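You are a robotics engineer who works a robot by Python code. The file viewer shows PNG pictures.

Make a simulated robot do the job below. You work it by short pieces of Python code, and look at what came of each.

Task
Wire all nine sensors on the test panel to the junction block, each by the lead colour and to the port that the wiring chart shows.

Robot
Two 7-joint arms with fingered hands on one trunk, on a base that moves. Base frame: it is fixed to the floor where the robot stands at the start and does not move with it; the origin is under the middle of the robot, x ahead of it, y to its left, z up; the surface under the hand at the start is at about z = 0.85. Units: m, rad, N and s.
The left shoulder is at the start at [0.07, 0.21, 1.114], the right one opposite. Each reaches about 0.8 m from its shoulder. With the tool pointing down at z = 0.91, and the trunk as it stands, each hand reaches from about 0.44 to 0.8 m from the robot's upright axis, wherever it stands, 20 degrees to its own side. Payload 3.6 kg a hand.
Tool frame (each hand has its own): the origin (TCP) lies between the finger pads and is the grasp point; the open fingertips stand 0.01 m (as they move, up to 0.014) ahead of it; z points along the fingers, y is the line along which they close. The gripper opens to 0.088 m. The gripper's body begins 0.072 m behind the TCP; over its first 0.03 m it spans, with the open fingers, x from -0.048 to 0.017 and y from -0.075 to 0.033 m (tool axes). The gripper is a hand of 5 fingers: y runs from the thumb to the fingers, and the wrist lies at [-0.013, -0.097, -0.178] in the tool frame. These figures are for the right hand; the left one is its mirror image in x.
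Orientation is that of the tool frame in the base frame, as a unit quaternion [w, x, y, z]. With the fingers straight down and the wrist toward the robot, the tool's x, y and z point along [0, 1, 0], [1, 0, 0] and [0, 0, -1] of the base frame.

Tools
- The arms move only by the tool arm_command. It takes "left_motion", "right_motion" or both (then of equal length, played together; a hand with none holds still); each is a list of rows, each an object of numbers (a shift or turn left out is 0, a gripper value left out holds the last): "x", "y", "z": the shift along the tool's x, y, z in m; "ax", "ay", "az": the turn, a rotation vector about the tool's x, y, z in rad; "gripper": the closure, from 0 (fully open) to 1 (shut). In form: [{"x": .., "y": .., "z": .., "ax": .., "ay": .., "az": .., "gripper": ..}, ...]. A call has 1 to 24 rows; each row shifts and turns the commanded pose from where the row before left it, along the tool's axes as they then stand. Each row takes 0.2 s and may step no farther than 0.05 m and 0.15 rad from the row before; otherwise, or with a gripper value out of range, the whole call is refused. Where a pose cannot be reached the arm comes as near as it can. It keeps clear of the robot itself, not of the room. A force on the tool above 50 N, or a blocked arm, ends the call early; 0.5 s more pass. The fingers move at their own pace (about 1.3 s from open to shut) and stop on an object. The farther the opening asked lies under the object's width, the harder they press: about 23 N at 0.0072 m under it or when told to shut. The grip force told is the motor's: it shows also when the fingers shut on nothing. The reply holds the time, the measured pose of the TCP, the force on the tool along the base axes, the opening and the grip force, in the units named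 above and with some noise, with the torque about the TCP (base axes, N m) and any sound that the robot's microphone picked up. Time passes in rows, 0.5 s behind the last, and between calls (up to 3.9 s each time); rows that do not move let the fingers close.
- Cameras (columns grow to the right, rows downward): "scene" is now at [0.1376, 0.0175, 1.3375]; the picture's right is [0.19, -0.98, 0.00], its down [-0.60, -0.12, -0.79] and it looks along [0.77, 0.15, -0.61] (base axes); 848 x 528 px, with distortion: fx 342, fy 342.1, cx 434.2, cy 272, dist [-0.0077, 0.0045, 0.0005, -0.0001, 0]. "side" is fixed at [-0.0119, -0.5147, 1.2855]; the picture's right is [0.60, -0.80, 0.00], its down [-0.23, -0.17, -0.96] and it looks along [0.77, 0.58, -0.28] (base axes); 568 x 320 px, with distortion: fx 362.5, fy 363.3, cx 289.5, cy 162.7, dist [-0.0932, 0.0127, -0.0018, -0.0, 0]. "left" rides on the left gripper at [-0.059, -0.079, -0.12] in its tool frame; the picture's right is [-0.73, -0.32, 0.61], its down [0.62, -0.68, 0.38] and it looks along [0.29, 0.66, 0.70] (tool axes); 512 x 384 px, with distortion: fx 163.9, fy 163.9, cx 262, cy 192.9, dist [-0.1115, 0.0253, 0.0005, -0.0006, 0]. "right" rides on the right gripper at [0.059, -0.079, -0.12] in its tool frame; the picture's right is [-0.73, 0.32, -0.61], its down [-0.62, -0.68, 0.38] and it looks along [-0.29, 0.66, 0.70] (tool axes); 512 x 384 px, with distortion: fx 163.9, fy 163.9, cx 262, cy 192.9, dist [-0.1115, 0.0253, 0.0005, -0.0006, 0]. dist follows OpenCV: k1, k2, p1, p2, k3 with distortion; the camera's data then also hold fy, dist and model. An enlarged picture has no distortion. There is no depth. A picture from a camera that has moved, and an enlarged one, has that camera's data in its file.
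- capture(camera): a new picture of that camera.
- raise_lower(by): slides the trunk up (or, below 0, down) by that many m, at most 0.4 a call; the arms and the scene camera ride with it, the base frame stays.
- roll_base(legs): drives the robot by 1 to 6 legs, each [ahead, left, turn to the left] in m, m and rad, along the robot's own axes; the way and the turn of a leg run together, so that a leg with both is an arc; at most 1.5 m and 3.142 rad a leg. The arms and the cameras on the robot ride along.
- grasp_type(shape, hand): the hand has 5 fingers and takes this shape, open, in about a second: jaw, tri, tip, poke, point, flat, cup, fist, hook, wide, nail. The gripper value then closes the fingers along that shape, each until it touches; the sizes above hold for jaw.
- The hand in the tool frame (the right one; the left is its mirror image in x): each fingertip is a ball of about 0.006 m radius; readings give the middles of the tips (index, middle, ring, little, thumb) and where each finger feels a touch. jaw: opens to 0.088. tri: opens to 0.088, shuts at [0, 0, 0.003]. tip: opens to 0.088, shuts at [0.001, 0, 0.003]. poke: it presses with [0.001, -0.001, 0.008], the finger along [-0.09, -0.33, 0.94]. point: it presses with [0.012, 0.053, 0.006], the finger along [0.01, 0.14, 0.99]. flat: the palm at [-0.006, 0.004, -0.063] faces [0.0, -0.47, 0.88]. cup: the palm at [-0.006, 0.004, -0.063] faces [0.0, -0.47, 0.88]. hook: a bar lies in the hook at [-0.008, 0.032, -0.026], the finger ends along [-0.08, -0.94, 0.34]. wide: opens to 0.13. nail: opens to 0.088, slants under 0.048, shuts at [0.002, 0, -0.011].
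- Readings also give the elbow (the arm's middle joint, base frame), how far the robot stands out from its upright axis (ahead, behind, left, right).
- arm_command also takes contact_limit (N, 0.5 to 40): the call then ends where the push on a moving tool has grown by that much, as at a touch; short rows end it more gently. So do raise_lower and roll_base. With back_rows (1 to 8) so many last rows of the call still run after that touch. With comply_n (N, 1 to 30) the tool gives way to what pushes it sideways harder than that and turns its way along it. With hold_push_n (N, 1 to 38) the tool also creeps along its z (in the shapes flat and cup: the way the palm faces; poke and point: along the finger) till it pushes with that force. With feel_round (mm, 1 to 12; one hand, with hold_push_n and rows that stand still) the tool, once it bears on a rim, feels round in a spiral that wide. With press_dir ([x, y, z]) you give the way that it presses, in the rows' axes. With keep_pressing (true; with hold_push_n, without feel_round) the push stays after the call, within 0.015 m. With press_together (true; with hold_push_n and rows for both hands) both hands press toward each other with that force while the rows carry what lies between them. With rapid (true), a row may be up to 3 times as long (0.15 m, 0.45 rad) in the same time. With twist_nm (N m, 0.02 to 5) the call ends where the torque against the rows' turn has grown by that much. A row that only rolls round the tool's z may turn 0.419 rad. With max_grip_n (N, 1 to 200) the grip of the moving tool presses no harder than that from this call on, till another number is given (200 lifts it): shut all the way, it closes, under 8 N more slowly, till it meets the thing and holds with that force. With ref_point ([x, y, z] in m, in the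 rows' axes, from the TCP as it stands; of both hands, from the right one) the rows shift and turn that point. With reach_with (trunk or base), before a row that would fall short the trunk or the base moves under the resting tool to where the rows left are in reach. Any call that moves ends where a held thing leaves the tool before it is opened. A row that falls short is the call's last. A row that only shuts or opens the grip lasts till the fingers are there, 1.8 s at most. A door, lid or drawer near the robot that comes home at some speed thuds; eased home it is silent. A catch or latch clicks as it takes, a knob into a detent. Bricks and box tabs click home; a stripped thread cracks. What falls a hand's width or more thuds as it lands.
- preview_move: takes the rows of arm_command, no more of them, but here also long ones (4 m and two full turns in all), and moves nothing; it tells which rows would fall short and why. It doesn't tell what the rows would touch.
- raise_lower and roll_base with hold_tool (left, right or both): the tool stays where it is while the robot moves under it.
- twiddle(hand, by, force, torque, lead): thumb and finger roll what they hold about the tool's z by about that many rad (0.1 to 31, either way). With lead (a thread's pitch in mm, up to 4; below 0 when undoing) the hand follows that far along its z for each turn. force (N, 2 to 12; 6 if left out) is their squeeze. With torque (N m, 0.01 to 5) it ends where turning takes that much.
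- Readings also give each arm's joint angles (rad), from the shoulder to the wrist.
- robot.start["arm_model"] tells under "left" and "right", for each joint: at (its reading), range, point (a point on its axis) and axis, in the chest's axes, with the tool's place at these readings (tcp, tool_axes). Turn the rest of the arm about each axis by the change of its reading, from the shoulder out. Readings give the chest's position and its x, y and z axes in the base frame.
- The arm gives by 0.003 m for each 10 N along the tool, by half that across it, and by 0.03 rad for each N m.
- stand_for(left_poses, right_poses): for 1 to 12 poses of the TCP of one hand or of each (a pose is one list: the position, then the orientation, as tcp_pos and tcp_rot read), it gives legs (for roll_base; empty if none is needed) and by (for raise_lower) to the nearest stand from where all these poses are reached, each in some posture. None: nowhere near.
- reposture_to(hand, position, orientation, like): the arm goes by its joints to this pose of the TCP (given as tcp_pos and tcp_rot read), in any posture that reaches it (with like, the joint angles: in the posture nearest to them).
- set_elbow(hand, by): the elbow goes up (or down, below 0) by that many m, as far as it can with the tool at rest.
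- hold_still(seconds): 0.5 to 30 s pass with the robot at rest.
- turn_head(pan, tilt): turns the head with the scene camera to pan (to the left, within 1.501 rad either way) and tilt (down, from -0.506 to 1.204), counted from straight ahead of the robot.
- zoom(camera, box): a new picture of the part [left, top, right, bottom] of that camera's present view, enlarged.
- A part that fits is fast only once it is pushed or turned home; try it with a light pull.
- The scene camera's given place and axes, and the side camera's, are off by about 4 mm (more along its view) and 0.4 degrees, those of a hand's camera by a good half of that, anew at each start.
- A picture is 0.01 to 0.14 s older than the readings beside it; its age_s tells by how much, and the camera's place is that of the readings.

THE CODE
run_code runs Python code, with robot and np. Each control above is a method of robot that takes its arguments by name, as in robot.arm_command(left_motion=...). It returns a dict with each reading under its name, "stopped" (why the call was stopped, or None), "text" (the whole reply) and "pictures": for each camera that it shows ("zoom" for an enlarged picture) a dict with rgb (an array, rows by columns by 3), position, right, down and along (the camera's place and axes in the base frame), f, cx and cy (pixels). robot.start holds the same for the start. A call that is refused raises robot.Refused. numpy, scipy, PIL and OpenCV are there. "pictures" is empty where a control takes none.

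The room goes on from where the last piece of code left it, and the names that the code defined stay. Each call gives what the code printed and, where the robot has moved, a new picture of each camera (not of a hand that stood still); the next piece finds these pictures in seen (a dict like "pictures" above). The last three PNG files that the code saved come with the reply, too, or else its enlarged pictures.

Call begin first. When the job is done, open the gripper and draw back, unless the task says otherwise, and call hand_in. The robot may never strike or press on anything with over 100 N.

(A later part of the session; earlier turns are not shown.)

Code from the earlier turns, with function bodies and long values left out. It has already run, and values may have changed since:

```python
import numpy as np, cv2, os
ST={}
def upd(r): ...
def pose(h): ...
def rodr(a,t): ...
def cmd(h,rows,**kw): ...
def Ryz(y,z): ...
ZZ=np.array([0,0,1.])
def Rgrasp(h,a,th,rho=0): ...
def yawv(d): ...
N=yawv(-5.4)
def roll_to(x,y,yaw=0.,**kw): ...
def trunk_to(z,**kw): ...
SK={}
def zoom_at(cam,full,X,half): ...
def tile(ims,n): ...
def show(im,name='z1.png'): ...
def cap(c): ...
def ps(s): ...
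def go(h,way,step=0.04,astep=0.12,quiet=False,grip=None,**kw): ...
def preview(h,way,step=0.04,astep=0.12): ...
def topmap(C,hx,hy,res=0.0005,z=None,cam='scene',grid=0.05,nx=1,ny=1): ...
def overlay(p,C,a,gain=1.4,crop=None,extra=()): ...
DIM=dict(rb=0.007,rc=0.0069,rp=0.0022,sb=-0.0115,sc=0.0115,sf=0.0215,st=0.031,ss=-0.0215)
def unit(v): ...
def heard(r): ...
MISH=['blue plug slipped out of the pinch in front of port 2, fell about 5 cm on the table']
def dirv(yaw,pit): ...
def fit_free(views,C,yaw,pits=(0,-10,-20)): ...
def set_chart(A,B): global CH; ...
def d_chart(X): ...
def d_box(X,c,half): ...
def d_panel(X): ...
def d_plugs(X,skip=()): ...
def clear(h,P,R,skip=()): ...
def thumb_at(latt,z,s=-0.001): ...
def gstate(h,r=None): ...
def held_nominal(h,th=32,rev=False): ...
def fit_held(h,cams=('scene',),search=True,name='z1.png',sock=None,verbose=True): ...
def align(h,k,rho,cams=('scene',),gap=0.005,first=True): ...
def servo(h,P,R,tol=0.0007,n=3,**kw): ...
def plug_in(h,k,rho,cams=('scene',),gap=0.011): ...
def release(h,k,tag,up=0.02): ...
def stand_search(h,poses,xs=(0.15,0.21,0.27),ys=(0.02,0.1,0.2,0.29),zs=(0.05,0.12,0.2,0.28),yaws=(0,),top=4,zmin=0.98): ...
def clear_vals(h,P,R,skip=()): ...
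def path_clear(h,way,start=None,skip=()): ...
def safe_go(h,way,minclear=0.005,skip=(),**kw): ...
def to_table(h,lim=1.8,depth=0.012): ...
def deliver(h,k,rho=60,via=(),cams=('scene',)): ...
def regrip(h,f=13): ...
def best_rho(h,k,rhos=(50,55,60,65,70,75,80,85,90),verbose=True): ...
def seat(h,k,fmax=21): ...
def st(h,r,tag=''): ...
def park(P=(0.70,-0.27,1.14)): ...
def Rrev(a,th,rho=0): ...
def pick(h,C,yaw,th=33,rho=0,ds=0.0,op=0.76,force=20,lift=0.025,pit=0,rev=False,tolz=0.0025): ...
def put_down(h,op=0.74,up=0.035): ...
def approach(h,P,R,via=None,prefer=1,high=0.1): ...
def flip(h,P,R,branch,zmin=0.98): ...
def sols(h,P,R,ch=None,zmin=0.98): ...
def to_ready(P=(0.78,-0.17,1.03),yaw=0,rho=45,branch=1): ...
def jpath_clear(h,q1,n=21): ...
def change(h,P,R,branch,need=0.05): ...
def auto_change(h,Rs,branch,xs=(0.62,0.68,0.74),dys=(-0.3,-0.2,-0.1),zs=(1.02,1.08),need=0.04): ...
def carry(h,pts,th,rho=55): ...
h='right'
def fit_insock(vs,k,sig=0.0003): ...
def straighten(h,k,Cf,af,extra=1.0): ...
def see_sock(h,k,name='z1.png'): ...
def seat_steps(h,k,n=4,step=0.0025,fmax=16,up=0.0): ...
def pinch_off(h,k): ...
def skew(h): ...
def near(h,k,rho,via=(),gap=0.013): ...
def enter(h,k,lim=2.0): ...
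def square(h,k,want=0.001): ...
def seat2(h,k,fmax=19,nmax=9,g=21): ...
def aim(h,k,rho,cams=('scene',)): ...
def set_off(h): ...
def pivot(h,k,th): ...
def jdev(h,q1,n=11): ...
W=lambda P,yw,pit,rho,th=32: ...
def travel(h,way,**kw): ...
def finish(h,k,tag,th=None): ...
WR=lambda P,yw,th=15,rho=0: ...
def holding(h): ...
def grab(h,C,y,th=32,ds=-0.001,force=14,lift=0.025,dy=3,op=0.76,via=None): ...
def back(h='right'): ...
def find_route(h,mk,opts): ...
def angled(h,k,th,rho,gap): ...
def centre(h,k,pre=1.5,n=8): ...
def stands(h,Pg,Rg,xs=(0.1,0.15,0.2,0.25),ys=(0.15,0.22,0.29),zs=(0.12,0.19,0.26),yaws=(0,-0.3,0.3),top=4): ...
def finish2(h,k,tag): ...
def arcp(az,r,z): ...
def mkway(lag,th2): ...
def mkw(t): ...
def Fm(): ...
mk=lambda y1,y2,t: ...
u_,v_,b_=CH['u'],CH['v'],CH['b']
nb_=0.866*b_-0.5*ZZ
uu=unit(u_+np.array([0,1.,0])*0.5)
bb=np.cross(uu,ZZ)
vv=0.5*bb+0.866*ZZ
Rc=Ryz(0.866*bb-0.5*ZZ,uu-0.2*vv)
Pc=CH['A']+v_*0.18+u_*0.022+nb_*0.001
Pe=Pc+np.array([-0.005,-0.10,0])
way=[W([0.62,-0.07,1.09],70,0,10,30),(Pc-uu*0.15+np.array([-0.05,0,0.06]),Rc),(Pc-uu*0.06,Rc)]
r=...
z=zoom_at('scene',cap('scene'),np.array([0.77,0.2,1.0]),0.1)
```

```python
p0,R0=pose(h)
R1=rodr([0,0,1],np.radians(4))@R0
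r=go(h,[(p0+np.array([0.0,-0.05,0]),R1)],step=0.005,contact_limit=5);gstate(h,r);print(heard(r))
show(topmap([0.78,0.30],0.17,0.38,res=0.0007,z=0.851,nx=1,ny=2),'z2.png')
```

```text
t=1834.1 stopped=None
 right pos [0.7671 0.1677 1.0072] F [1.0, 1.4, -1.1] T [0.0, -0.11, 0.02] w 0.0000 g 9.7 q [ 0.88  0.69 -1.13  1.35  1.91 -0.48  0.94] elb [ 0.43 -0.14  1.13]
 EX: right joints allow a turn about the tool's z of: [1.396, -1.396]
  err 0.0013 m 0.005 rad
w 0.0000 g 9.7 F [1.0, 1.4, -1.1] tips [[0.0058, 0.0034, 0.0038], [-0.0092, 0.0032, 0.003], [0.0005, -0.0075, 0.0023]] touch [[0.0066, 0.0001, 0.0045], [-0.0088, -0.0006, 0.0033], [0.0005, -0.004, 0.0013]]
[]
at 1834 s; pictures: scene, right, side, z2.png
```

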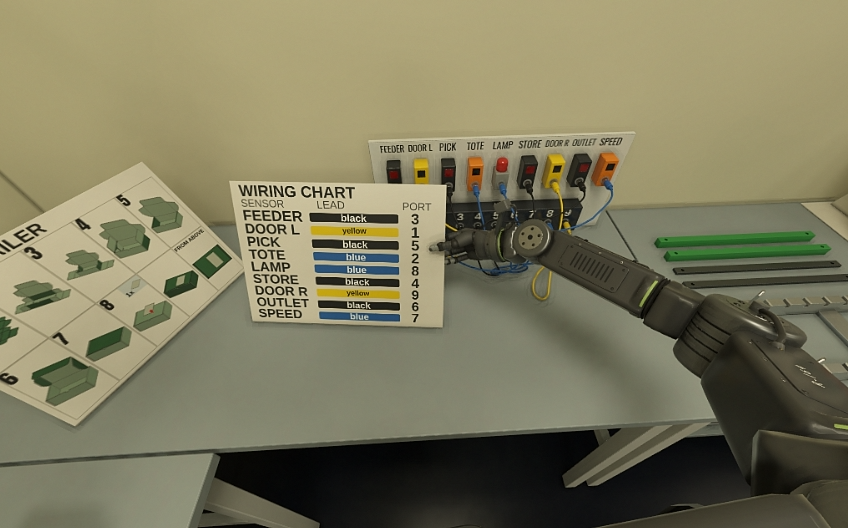

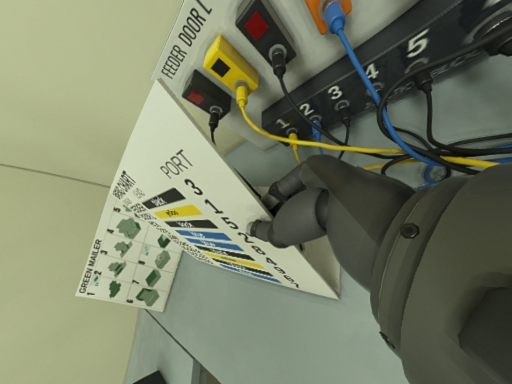

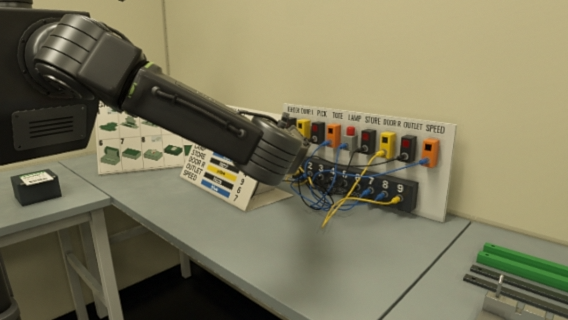

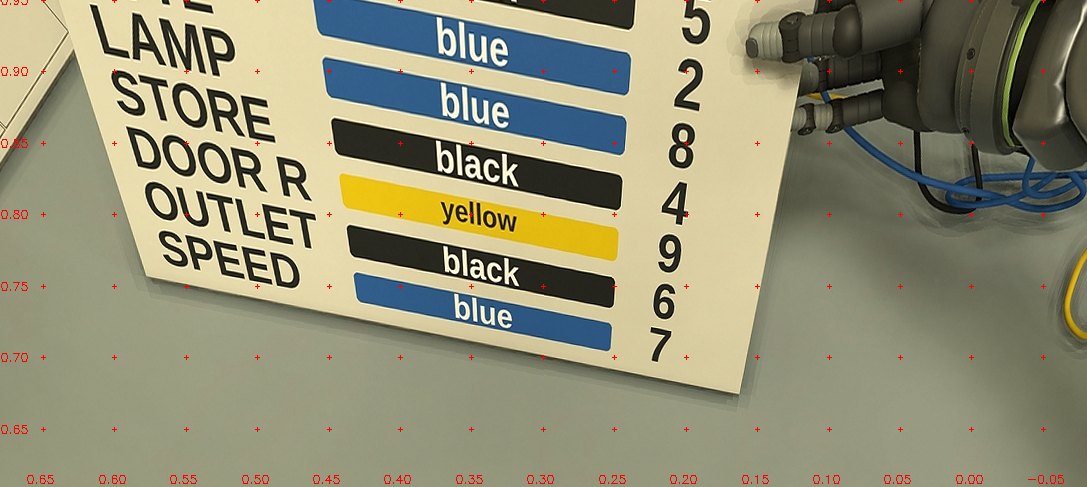

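```python
R2=rodr([0,0,1],np.radians(7))@R0
r=go(h,[(p0+np.array([0.002,-0.095,-0.0005]),R2)],step=0.005,contact_limit=4);gstate(h,r);print(heard(r))
show(topmap([0.78,0.25],0.17,0.38,res=0.0007,z=0.851,nx=1,ny=2),'z2.png')
z=zoom_at('right',cap('right'),np.array([0.88,0.1,0.96]),0.12);show(cv2.resize(np.clip(z['rgb']*1.3,0,255).astype(np.uint8),None,fx=1.7,fy=1.7,interpolation=cv2.INTER_CUBIC),'z1.png')
```

```text
t=1836.5 stopped=None
 right pos [0.7694 0.1234 1.0056] F [0.6, 2.0, 3.4] T [0.0, -0.06, 0.01] w 0.0000 g 9.7 q [ 0.83  0.71 -1.    1.25  2.04 -0.66  0.72] elb [ 0.42 -0.14  1.13]
 EX: right joints allow a turn about the tool's z of: [1.222, -1.222]
  err 0.0023 m 0.009 rad
w 0.0000 g 9.7 F [0.6, 2.0, 3.4] tips [[0.0049, 0.003, 0.0025], [-0.0089, 0.0024, 0.0019], [0.0005, -0.0075, 0.0023]] touch [[0.0064, -0.0011, 0.0043], [-0.0088, -0.0008, 0.0015], [0.0015, -0.0034, 0.0014]]
[]
at 1837 s; pictures: scene, right, side, z2.png, z1.png
```

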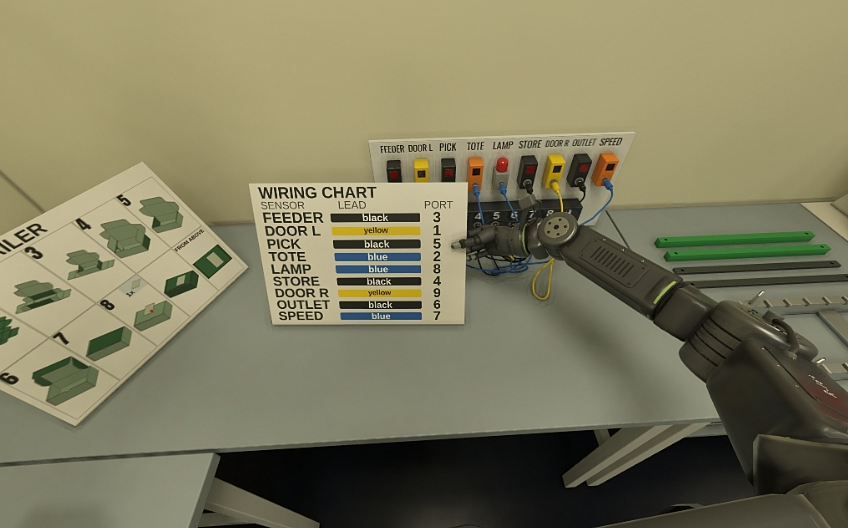

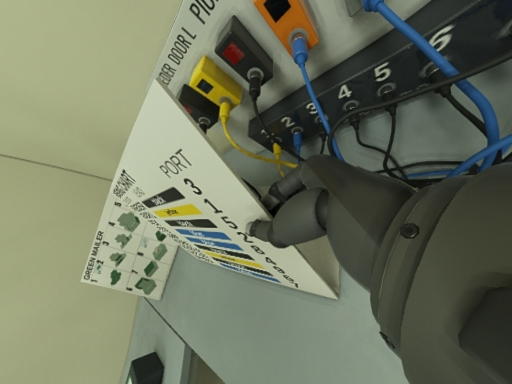

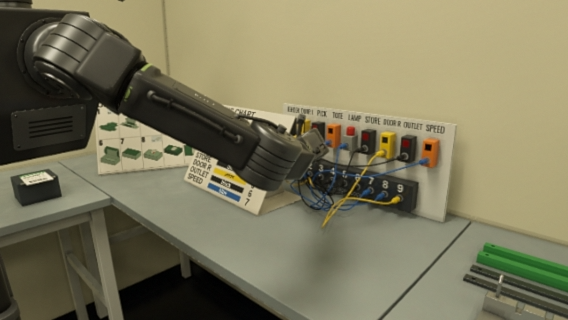

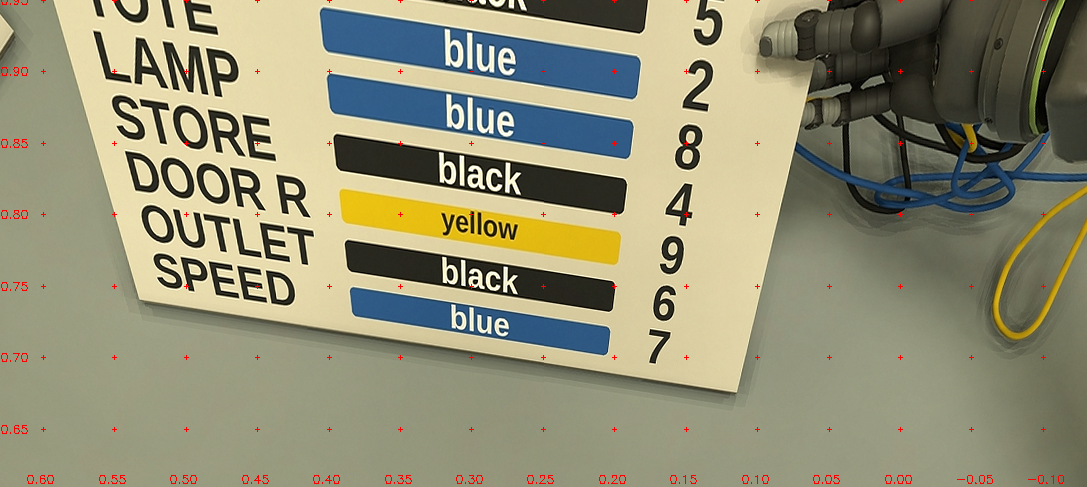

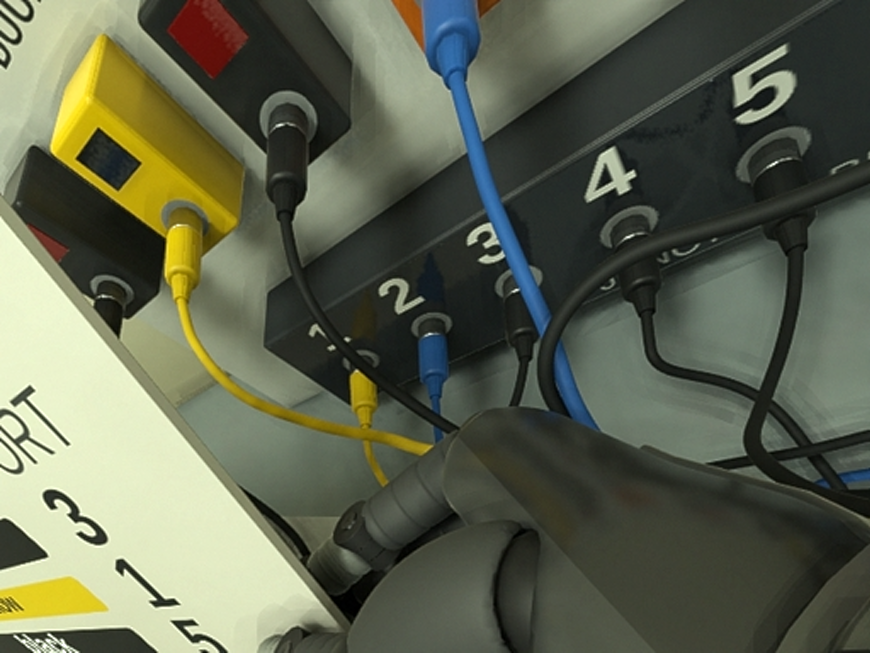

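```python
p,R=pose(h)
r=cmd(h,[{'gripper':0.72},{},{}]);gstate(h,r)
set_chart(np.array([0.676,0.114,0.852]),np.array([0.740,0.532,0.852]))
p,R=pose(h)
w1=p-CH['u']*0.04+CH['v']*0.035
r=go(h,[(w1,R)],step=0.006,contact_limit=3)
if not r['stopped']:
    r=go(h,[(w1+np.array([-0.05,-0.025,0.03]),R),(w1+np.array([-0.15,-0.04,0.03]),R)],step=0.012,contact_limit=4)
show(topmap([0.78,0.25],0.17,0.38,res=0.0007,z=0.851,nx=1,ny=2),'z2.png')
```

```text
w 0.0238 g 0.0 F [0.0, 0.0, -0.2] tips [[0.0057, 0.0175, 0.003], [-0.0092, 0.0175, 0.003], [-0.0003, -0.0187, 0.0026]] touch None
t=1840.9 stopped=None
 right pos [0.7783 0.0791 1.0368] F [-0.6, 0.3, -0.1] T [-0.04, 0.05, 0.02] w 0.0238 g 0.0 q [ 0.89  0.77 -0.97  1.2   2.11 -0.77  0.69] elb [ 0.42 -0.16  1.15]
 EX: right joints allow a turn about the tool's z of: [1.047, -1.222]
  err 0.0017 m 0.000 rad
t=1848.0 stopped=None
 right pos [0.6306 0.0402 1.0694] F [0.2, 0.8, 0.2] T [0.01, 0.0, -0.03] w 0.0238 g 0.1 q [ 0.56  1.3  -0.89  1.88  2.28 -0.52  0.72] elb [ 0.29 -0.25  1.21]
 EX: right joints allow a turn about the tool's z of: [1.396, -1.571]
  err 0.0026 m 0.000 rad
at 1848 s; pictures: scene, right, side, z2.png
```

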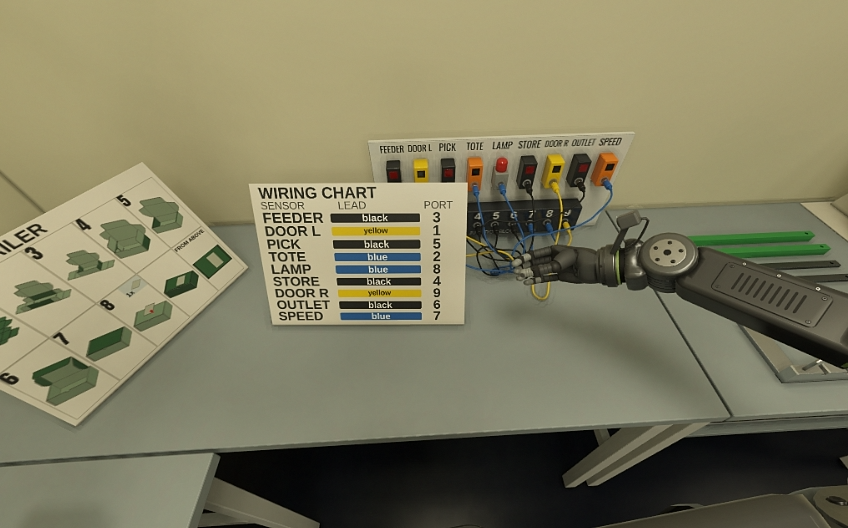

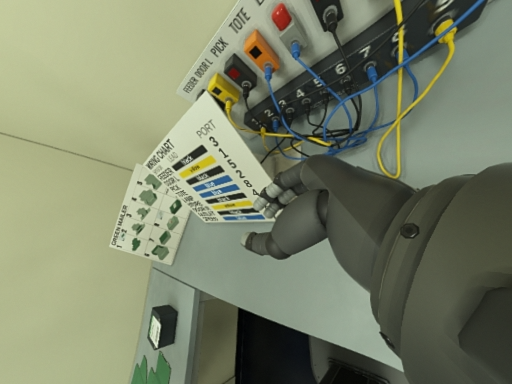

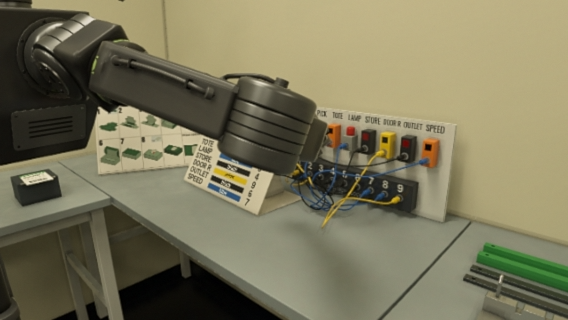

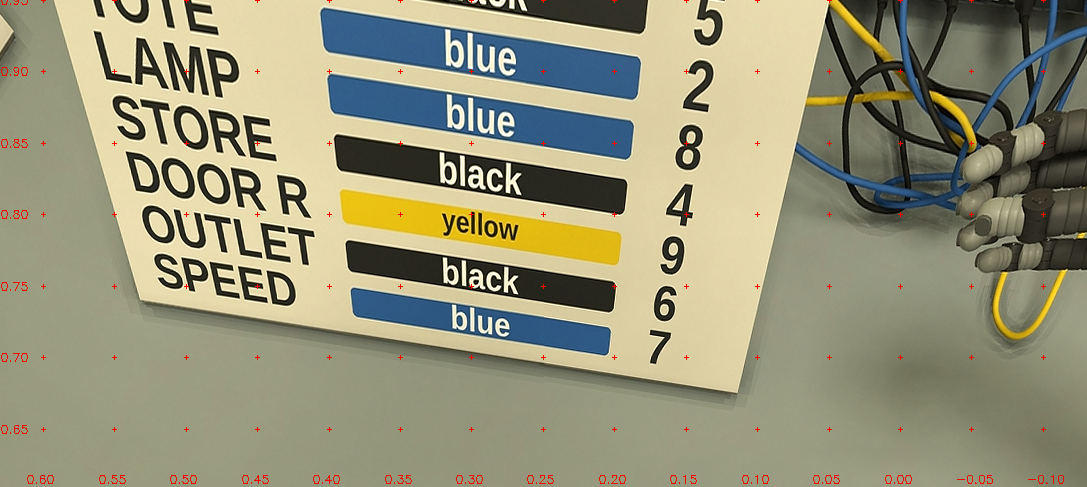

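```python
r=upd(robot.grasp_type(shape='tip',hand='right'));cmd(h,[{'gripper':0.95},{},{}],max_grip_n=6)
Xc=CH['A']+CH['u']*0.06+CH['v']*0.045;print(Xc)
def mkp(yw,th,rho):
    R=Rgrasp(h,yawv(yw),th,rho);P=Xc-R@np.array([0,0,0.003])-(0.866*CH['b']-0.5*ZZ)*0.007
    return P,R
for o in [(25,55,0),(25,55,30),(30,50,20),(20,60,50),(35,55,30)]:
    P,R=mkp(*o);way=[(P+np.array([-0.08,-0.03,0.09]),R),(P-CH['b']*0.02,R)]
    print(o,ps(sols(h,P,R)),np.round(path_clear(h,way),3),clear(h,P,R),preview(h,way+[(P+np.array([0.055,0,0]),R)])[:90])
```

```text
[0.7073 0.1699 0.891 ]
(25, 55, 0) [ 0.2  0.2 -0.8  1.6 -0.7 -1.2  2.5] m0.21 psi25 | [ 0.2  0.2 -0.8  1.6  2.4  1.2 -0.7] m0.21 psi25 [0.018 0.257 0.206 0.024] chart 0.009(8) panel 0.237(8) plugs 0.186(8) table 0.024(10) every row is in reach
right fingertips at the last pose, as now bent (base frame): [[0.759
(25, 55, 30) [ 1.3  0.5 -2.2  1.8  0.2 -1.1 -2.6] m0.35 psi110 | [ 1.6  0.2 -2.5  1.8 -2.8  1.   0.9] m0.02 psi135 [0.013 0.254 0.202 0.015] chart -0.004(8) panel 0.234(8) plugs 0.183(8) table 0.015(10) every row is in reach
right fingertips at the last pose, as now bent (base frame): [[0.759
(30, 50, 20) [ 0.2  0.3 -0.6  1.7 -0.2 -1.2  2.2] m0.26 psi25 | [ 1.6  0.3 -2.5  1.7 -2.8  1.   0.6] m0.05 psi130 [0.013 0.248 0.197 0.021] chart -0.004(8) panel 0.228(8) plugs 0.177(8) table 0.021(10) every row is in reach
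right fingertips at the last pose, as now bent (base frame): [[0.76,
(20, 60, 50) [ 1.2  0.6 -2.   1.8  0.2 -0.9 -2.4] m0.52 psi100 | none [0.012 0.258 0.207 0.008] chart -0.006(8) panel 0.241(8) plugs 0.191(8) table 0.008(10) every row is in reach
right fingertips at the last pose, as now bent (base frame): [[0.758
(35, 55, 30) [ 0.4  0.5 -0.9  1.7  0.1 -1.   2.6] m0.42 psi50 | none [0.006 0.246 0.194 0.015] chart -0.011(8) panel 0.226(8) plugs 0.175(8) table 0.015(10) every row is in reach
right fingertips at the last pose, as now bent (base frame): [[0.76,
at 1851 s; pictures: scene, right, side
```

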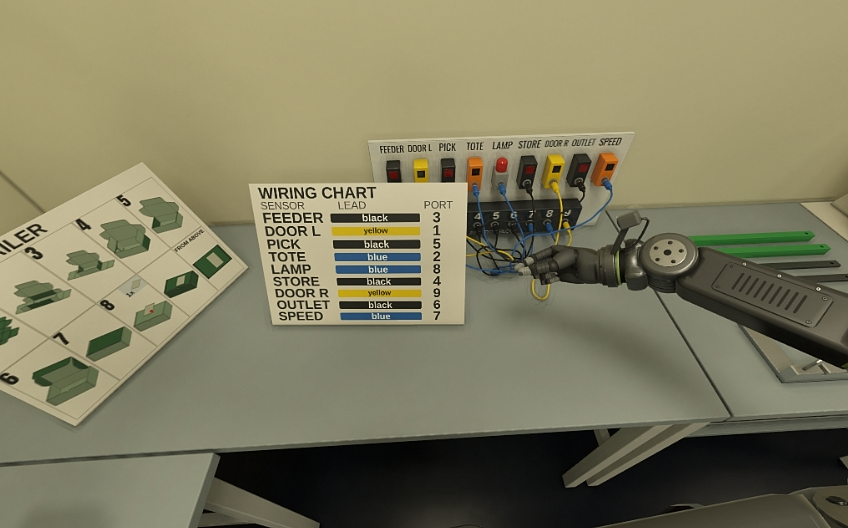

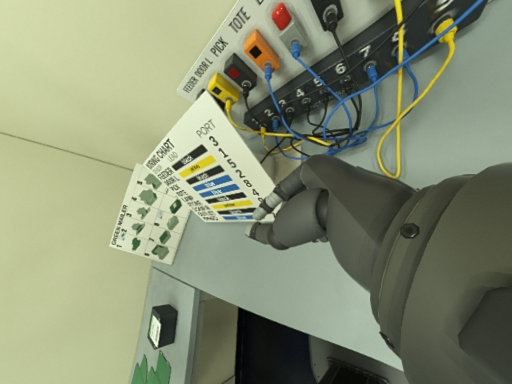

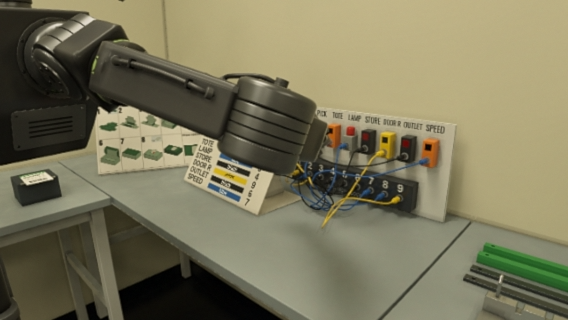

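```python
P,R=mkp(25,54,0)
r=safe_go(h,[(P+np.array([-0.08,-0.03,0.09]),R),(P-CH['b']*0.02,R)],step=0.02)
if r and r['ok']:
    r=go(h,[(P+np.array([0.028,-0.002,0]),R)],step=0.004,contact_limit=4);print(r.get('right_touch'),heard(r))
show(topmap([0.78,0.25],0.17,0.38,res=0.0007,z=0.851,nx=1,ny=2),'z2.png')
```

```text
t=1855.6 stopped=None
 right pos [0.6782 0.1715 0.894 ] F [0.9, -0.1, 0.3] T [0.01, -0.02, -0.01] w 0.0040 g 0.1 q [ 0.1   0.16 -0.7   1.72 -0.77 -1.16  2.33] elb [0.27 0.   0.98]
 EX: right joints allow a turn about the tool's z of: [0.698, -3.84]
  err 0.0028 m 0.010 rad
t=1858.7 stopped=None
 right pos [0.7278 0.1685 0.8975] F [-1.4, 0.0, 0.9] T [0.05, -0.02, 0.03] w 0.0038 g 0.1 q [ 0.22  0.11 -0.65  1.56 -0.73 -1.1   2.32] elb [0.31 0.02 0.99]
 EX: right joints allow a turn about the tool's z of: [0.873, -3.84]
  err 0.0016 m 0.002 rad
[[0.0037, 0.0102, 0.0113], None, None, None, None] []
at 1859 s; pictures: scene, right, side, z2.png
```

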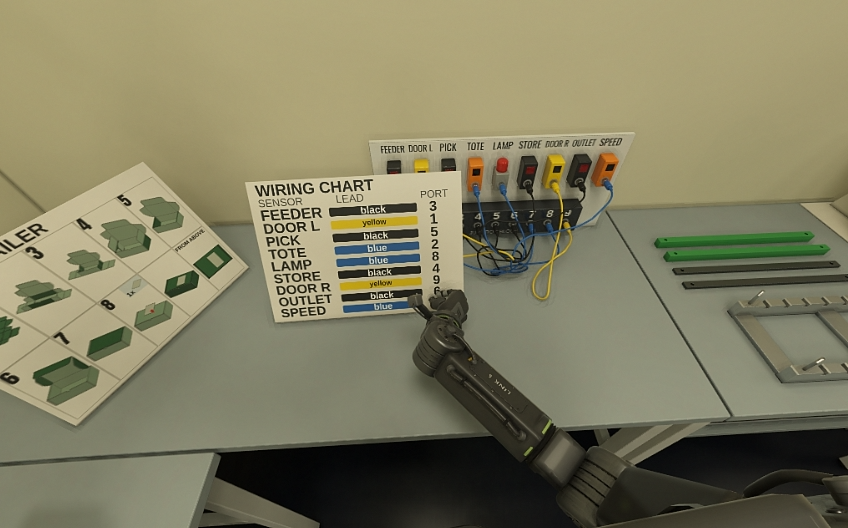

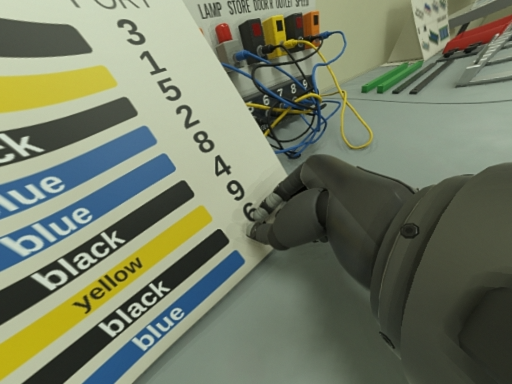

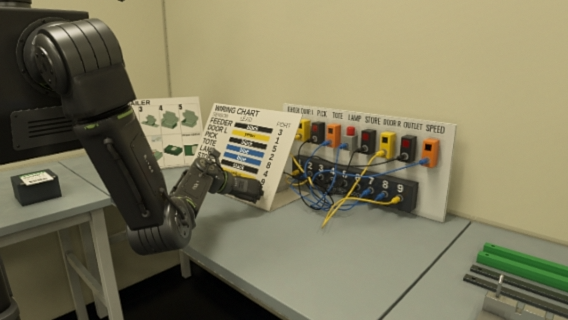

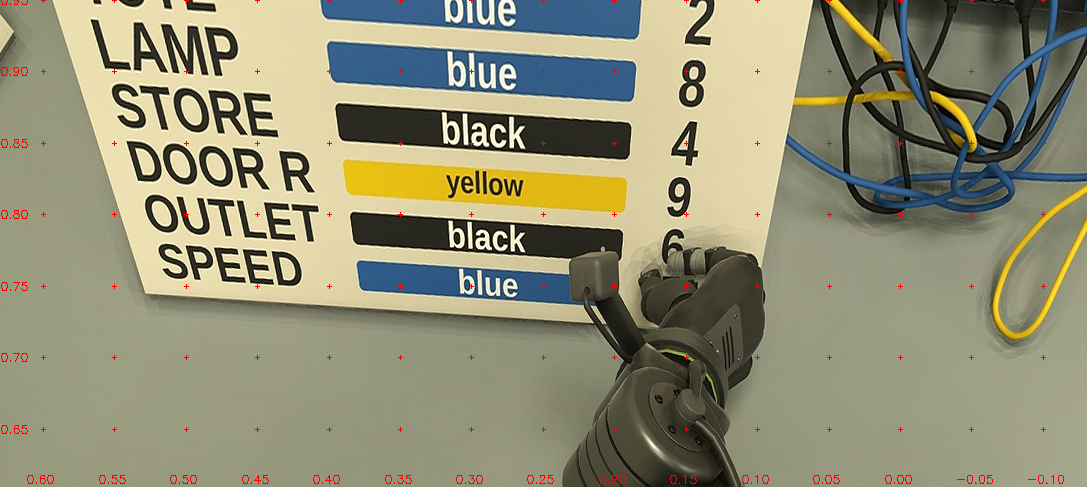

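```python
p,R=pose(h)
r=go(h,[(p+np.array([0.013,-0.001,0]),R)],step=0.003,contact_limit=3.5);print(heard(r))
p,R=pose(h)
way=[(p+np.array([-0.03,0,0.015]),R),(p+np.array([-0.08,-0.05,0.11]),R),W([0.60,-0.03,1.10],45,0,15,30),W([0.56,-0.15,1.13],50,0,20,25)]
print(preview(h,way)[:300])
r=go(h,way[:1],step=0.01,quiet=True)
set_chart(np.array([0.732,0.108,0.852]),np.array([0.745,0.528,0.852]))
r=safe_go(h,way[1:],step=0.025);
show(topmap([0.78,0.25],0.17,0.38,res=0.0007,z=0.851,nx=1,ny=2),'z2.png')
```

```text
t=1860.2 stopped=None
 right pos [0.7387 0.1684 0.8969] F [-1.4, 0.7, 0.8] T [-0.01, -0.02, 0.02] w 0.0050 g 0.0 q [ 0.26  0.11 -0.66  1.52 -0.71 -1.09  2.33] elb [0.32 0.02 1.  ]
 EX: right joints allow a turn about the tool's z of: [0.873, -3.665]
  err 0.0024 m 0.000 rad
[]
right hand would fall short: row 7, 8, 9, 10, 11, 12, 13, 14 (row 7: the arm would meet the robot's body; short by 0.028 m and 0.105 rad; another posture of the arm reaches the last pose; with reach_with the robot looks for a place from which the rows are in reach)
right fingertips at the last pose,
PREVIEW: right hand would fall short: row 6, 7, 8, 9, 10, 11, 12, 13 (row 6: the arm would meet the robot's body; short by 0.027 m and 0.087 rad; another posture of the arm reaches the last pose; with reach_with the robot looks for a place from which the rows are in reach)
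at 1861 s; pictures: scene, right, side, z2.png
```

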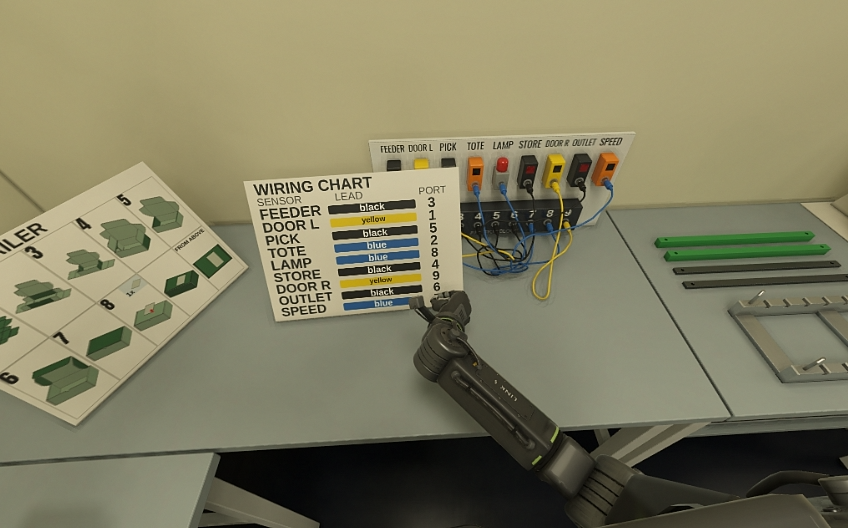

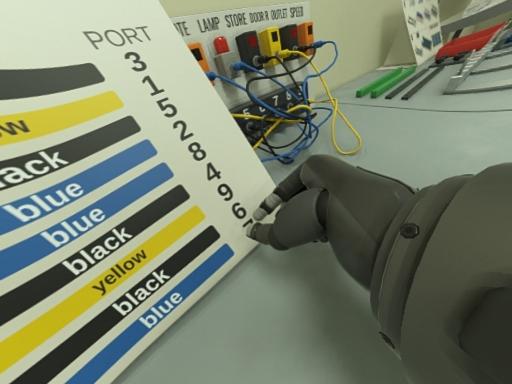

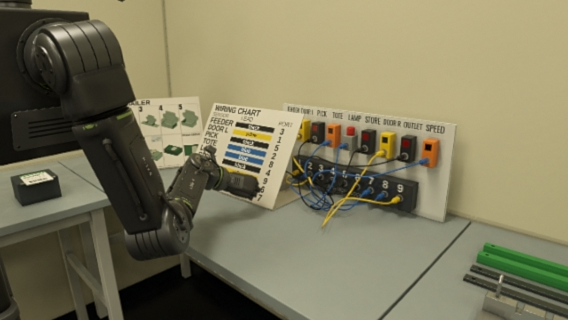

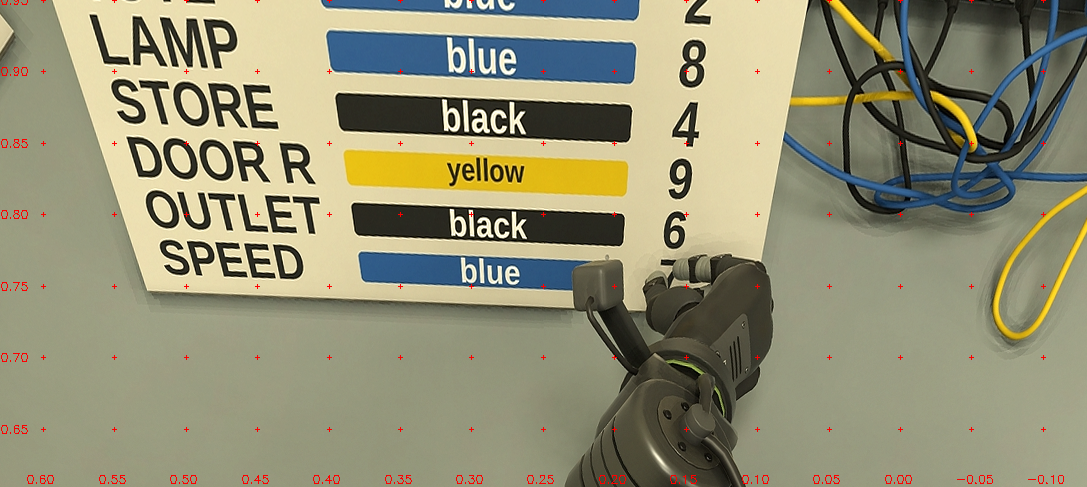

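```python
p,R=pose(h)
r=safe_go(h,[(p+np.array([-0.01,-0.02,0.10]),R)],step=0.02)
if r and r['ok']:
    r=upd(robot.set_elbow(hand='right',by=0.14));print(r['stopped'],ST['right_joint angles'],ST['right_elbow'])
way=[W([0.64,0.02,1.08],50,0,10,30),W([0.58,-0.12,1.13],55,0,15,22)]
print(preview(h,way)[:300],path_clear(h,way))
r=safe_go(h,way,step=0.025,grip=0.0)
```

```text
t=1863.1 stopped=None
 right pos [0.6987 0.1491 1.0117] F [1.0, -0.8, 0.7] T [0.0, 0.0, 0.03] w 0.0036 g 0.1 q [ 0.23  0.18 -0.61  2.   -0.57 -1.4   2.04] elb [ 0.31 -0.    1.  ]
 EX: right joints allow a turn about the tool's z of: [0.175, -6.283]
  err 0.0020 m 0.000 rad
None [0.227, 0.182, -0.611, 1.998, -0.572, -1.401, 2.04] [0.3132, -0.0013, 0.9978]
right hand would fall short: row 3, 4, 5, 6, 7, 8, 9, 10, 11 (row 3: the arm would meet the robot's body; short by 0.012 m and 0.052 rad; another posture of the arm reaches the last pose; with reach_with the robot looks for a place from which the rows are in reach)
right fingertips at the last pose, [0.1091 0.2418 0.1922 0.149 ]
PREVIEW: right hand would fall short: row 3, 4, 5, 6, 7, 8, 9, 10, 11 (row 3: the arm would meet the robot's body; short by 0.012 m and 0.052 rad; another posture of the arm reaches the last pose; with reach_with the robot looks for a place from which the rows are in reach)
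at 1864 s; pictures: scene, right, side
```

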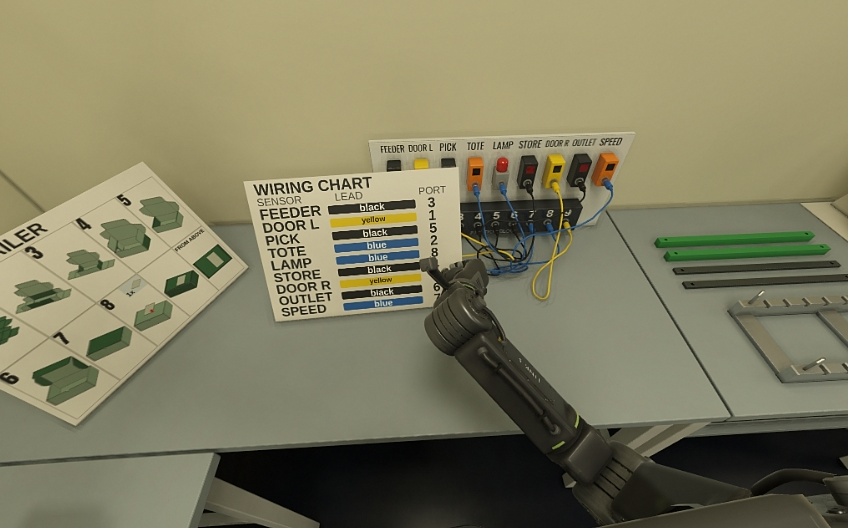

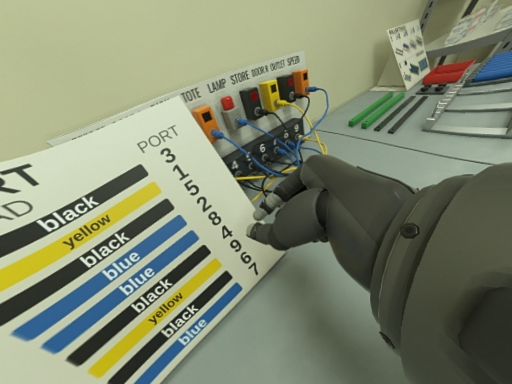

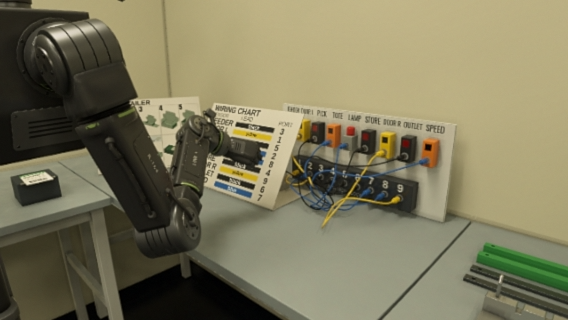

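```python
trunk_to(1.36)
roll_to(0.03,0.22)
r=upd(robot.grasp_type(shape='jaw',hand='right'));r=cmd(h,[{'gripper':0.0},{},{}],max_grip_n=200);gstate(h,r)
p,R=pose(h);print(p)
mk=lambda yw,th,rho,dx:[(p+np.array([dx,-0.12,0.0]),Rgrasp(h,yawv(yw),th,rho)),(p+np.array([dx,-0.28,0.02]),Rgrasp(h,yawv(yw),th,rho))]
w=find_route(h,mk,[(25,54,0,0.0),(40,60,0,0.02),(25,70,0,0.02),(60,60,0,0.03)])
if w: r=safe_go(h,w,step=0.03)
```

```text
chest [0.1535, 0.2492, 1.3585] None
base [0.0308 0.226  0.003 ] chest [0.0343, 0.2264, 1.3586] None
w 0.0872 g 0.0 F [-0.3, 0.0, 0.5] tips [[0.0053, 0.0479, 0.003], [-0.0092, 0.051, 0.0034], [0.0008, -0.0504, 0.0006]] touch None
[0.5797 0.1282 1.0866]
(25, 54, 0, 0.0) OK [0.24  0.331 0.29  0.215]
t=1872.3 stopped=None
 right pos [ 0.578  -0.1531  1.1085] F [1.1, 0.6, 0.0] T [0.01, 0.0, 0.0] w 0.0872 g 0.1 q [-0.02  0.6   0.11  2.03  0.15 -1.02  1.7 ] elb [ 0.12 -0.16  1.11]
 EX: right joints allow a turn about the tool's z of: [1.396, -5.934]
  err 0.0029 m 0.003 rad
at 1872 s; pictures: scene, right, left, side
```

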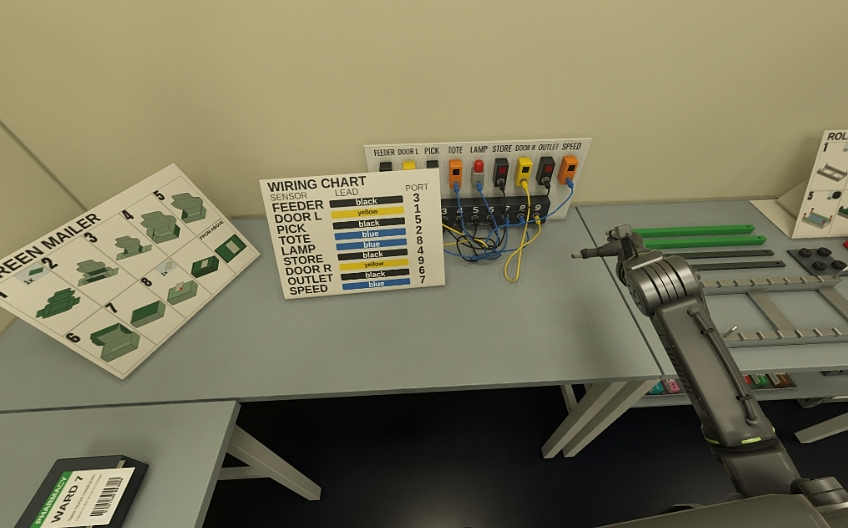

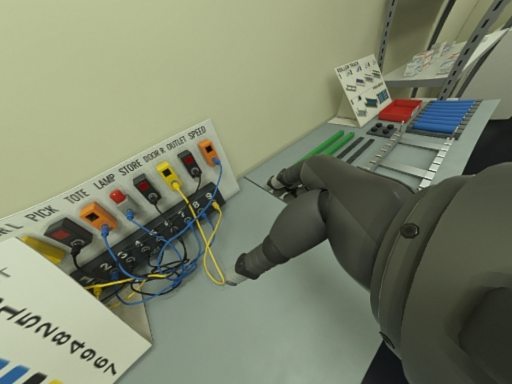

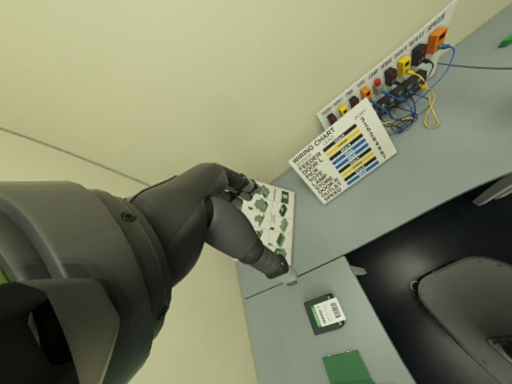

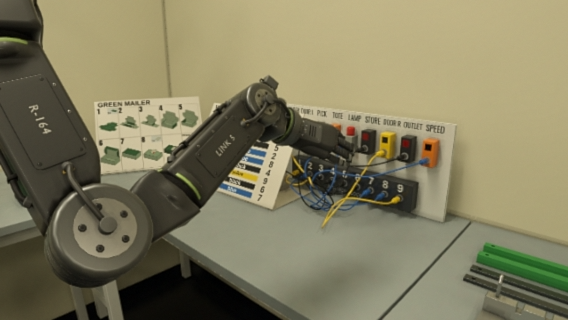

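```python
roll_to(0.13,0.2)
p,R=pose(h)
mk=lambda yw,rho,th:[W([0.72,-0.19,1.15],30,0,25,35),W([0.80,-0.19,1.15],yw,0,rho,th)]
w=find_route(h,mk,[(25,40,25),(35,35,25),(15,50,25)])
if w:
    r=safe_go(h,w,step=0.025,minclear=0.03)
upd(robot.hold_still(seconds=0.8))
f=cap('right');print(f['position'])
ims=[]
for k in ['FEEDER','DOORL','PICK','1','2','3']:
    try:
        im=overlay(zoom_at('right',f,SK[k]-N*0.02,0.03),SK[k]-N*DIM['sf'],N,crop=0.035);im=cv2.resize(np.clip(im*1.4,0,255).astype(np.uint8),(330,330));cv2.putText(im,k,(4,18),0,0.6,(0,255,0),2);ims.append(im)
    except Exception as e: print(k,e)
show(tile(ims,3),'z1.png')
z=zoom_at('right',f,np.array([0.88,0.14,0.96]),0.13);show(cv2.resize(np.clip(z['rgb']*1.4,0,255).astype(np.uint8),None,fx=1.8,fy=1.8,interpolation=cv2.INTER_CUBIC),'z2.png')
```

```text
base [0.131  0.1966 0.002 ] chest [0.1287, 0.199, 1.3589] None
(25, 40, 25) OK [0.298 0.112 0.122 0.241]
t=1876.9 stopped=None
 right pos [ 0.8004 -0.1903  1.1492] F [-0.3, -0.1, -0.7] T [0.0, -0.02, 0.01] w 0.0872 g 0.1 q [ 1.29  0.68 -0.86  0.68  1.2  -1.43  1.28] elb [ 0.45 -0.19  1.3 ]
 EX: right joints allow a turn about the tool's z of: [0.0, -1.396]
  err 0.0009 m 0.005 rad
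[ 0.8139 -0.2101  1.3007]
at 1878 s; pictures: scene, right, left, side, z1.png, z2.png
```

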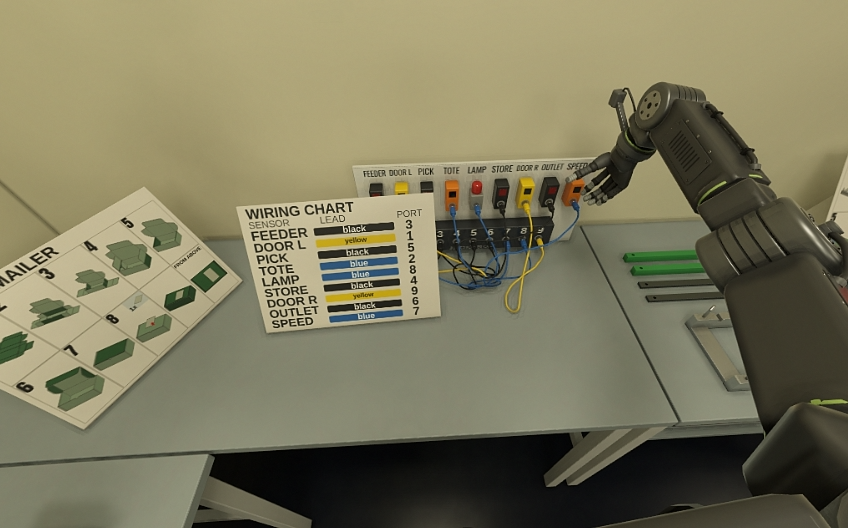

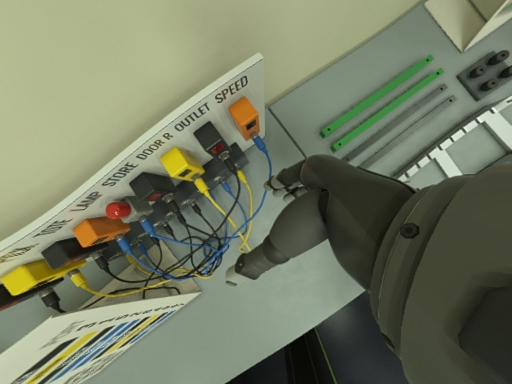

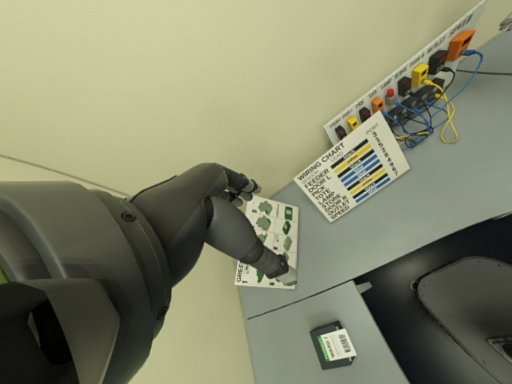

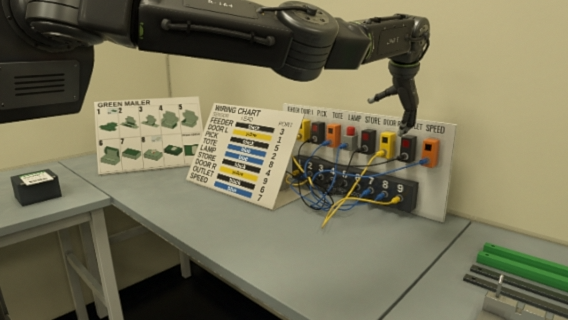

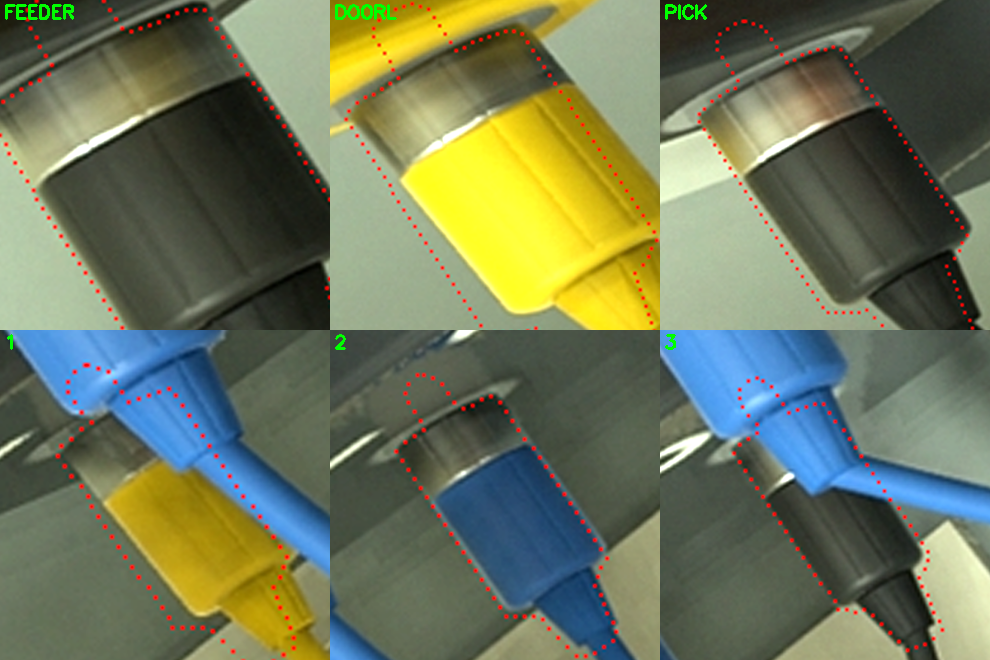

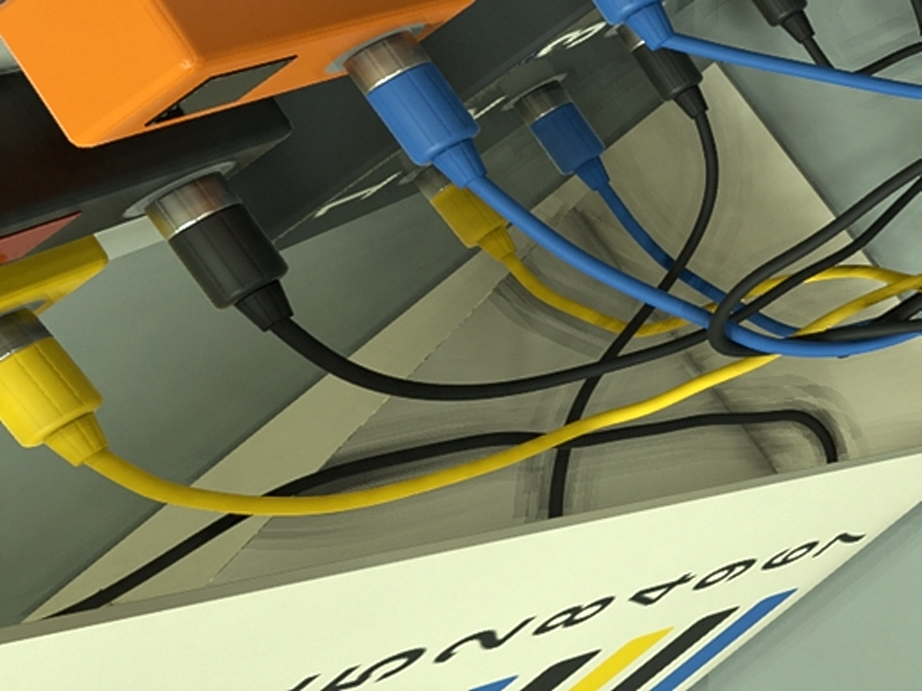

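```python
r=safe_go(h,[W([0.70,-0.19,1.18],35,0,25,30),W([0.62,-0.17,1.2],45,0,20,30)],step=0.03)
roll_to(0.02,0.15)
r=upd(robot.hold_still(seconds=5));print(heard(r),ST['right_force'],ST['left_force'],ST['right_width'],ST['left_width'],pose('right')[0],pose('left')[0])
s0=np.asarray(robot.start['pictures']['side']['rgb']);s1=np.asarray(cap('side')['rgb'])
show(cv2.resize(np.vstack([s0,s1]),None,fx=1.8,fy=1.8,interpolation=cv2.INTER_CUBIC),'z1.png')
show(topmap([0.78,0.25],0.17,0.38,res=0.0007,z=0.851,nx=1,ny=2),'z2.png')
z=zoom_at('scene',cap('scene'),np.array([0.88,0.1,0.97]),0.36);show(cv2.resize(np.clip(z['rgb']*1.2,0,255).astype(np.uint8),None,fx=1.5,fy=1.5,interpolation=cv2.INTER_CUBIC),'z3.png')
print(MISH)
```

```text
t=1879.7 stopped=None
 right pos [ 0.6193 -0.1713  1.1998] F [-0.2, 0.2, 0.9] T [0.03, -0.02, -0.02] w 0.0872 g 0.2 q [ 1.1   1.51 -1.04  1.98  1.36 -1.13  1.55] elb [ 0.25 -0.32  1.35]
 EX: right joints allow a turn about the tool's z of: [0.349, -0.698]
  err 0.0015 m 0.003 rad
base [ 0.0159  0.1544 -0.006 ] chest [0.0224, 0.1545, 1.3597] None
[] [0.2, 0.1, -0.5] [0.2, 0.3, -0.4] 0.0872 0.0877 [ 0.5071 -0.2168  1.1995] [0.4117 0.4672 1.5333]
['blue plug slipped out of the pinch in front of port 2, fell about 5 cm on the table', 'black plug squirted out of the pinch in front of port 6/7, fell about 7 cm on the table', 'black plug (K1) slipped out of the pinch at port 4 and fell ~5 cm to the table', "other end of a black lead (KB) slid over the table's front edge and dangled while I held the first end", 'blue plug (SPEED end) stuck in the half-open fingers after a set-down, rose ~4 cm and fell back on the table']
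at 1887 s; pictures: scene, right, left, side, z1.png, z2.png, z3.png
```

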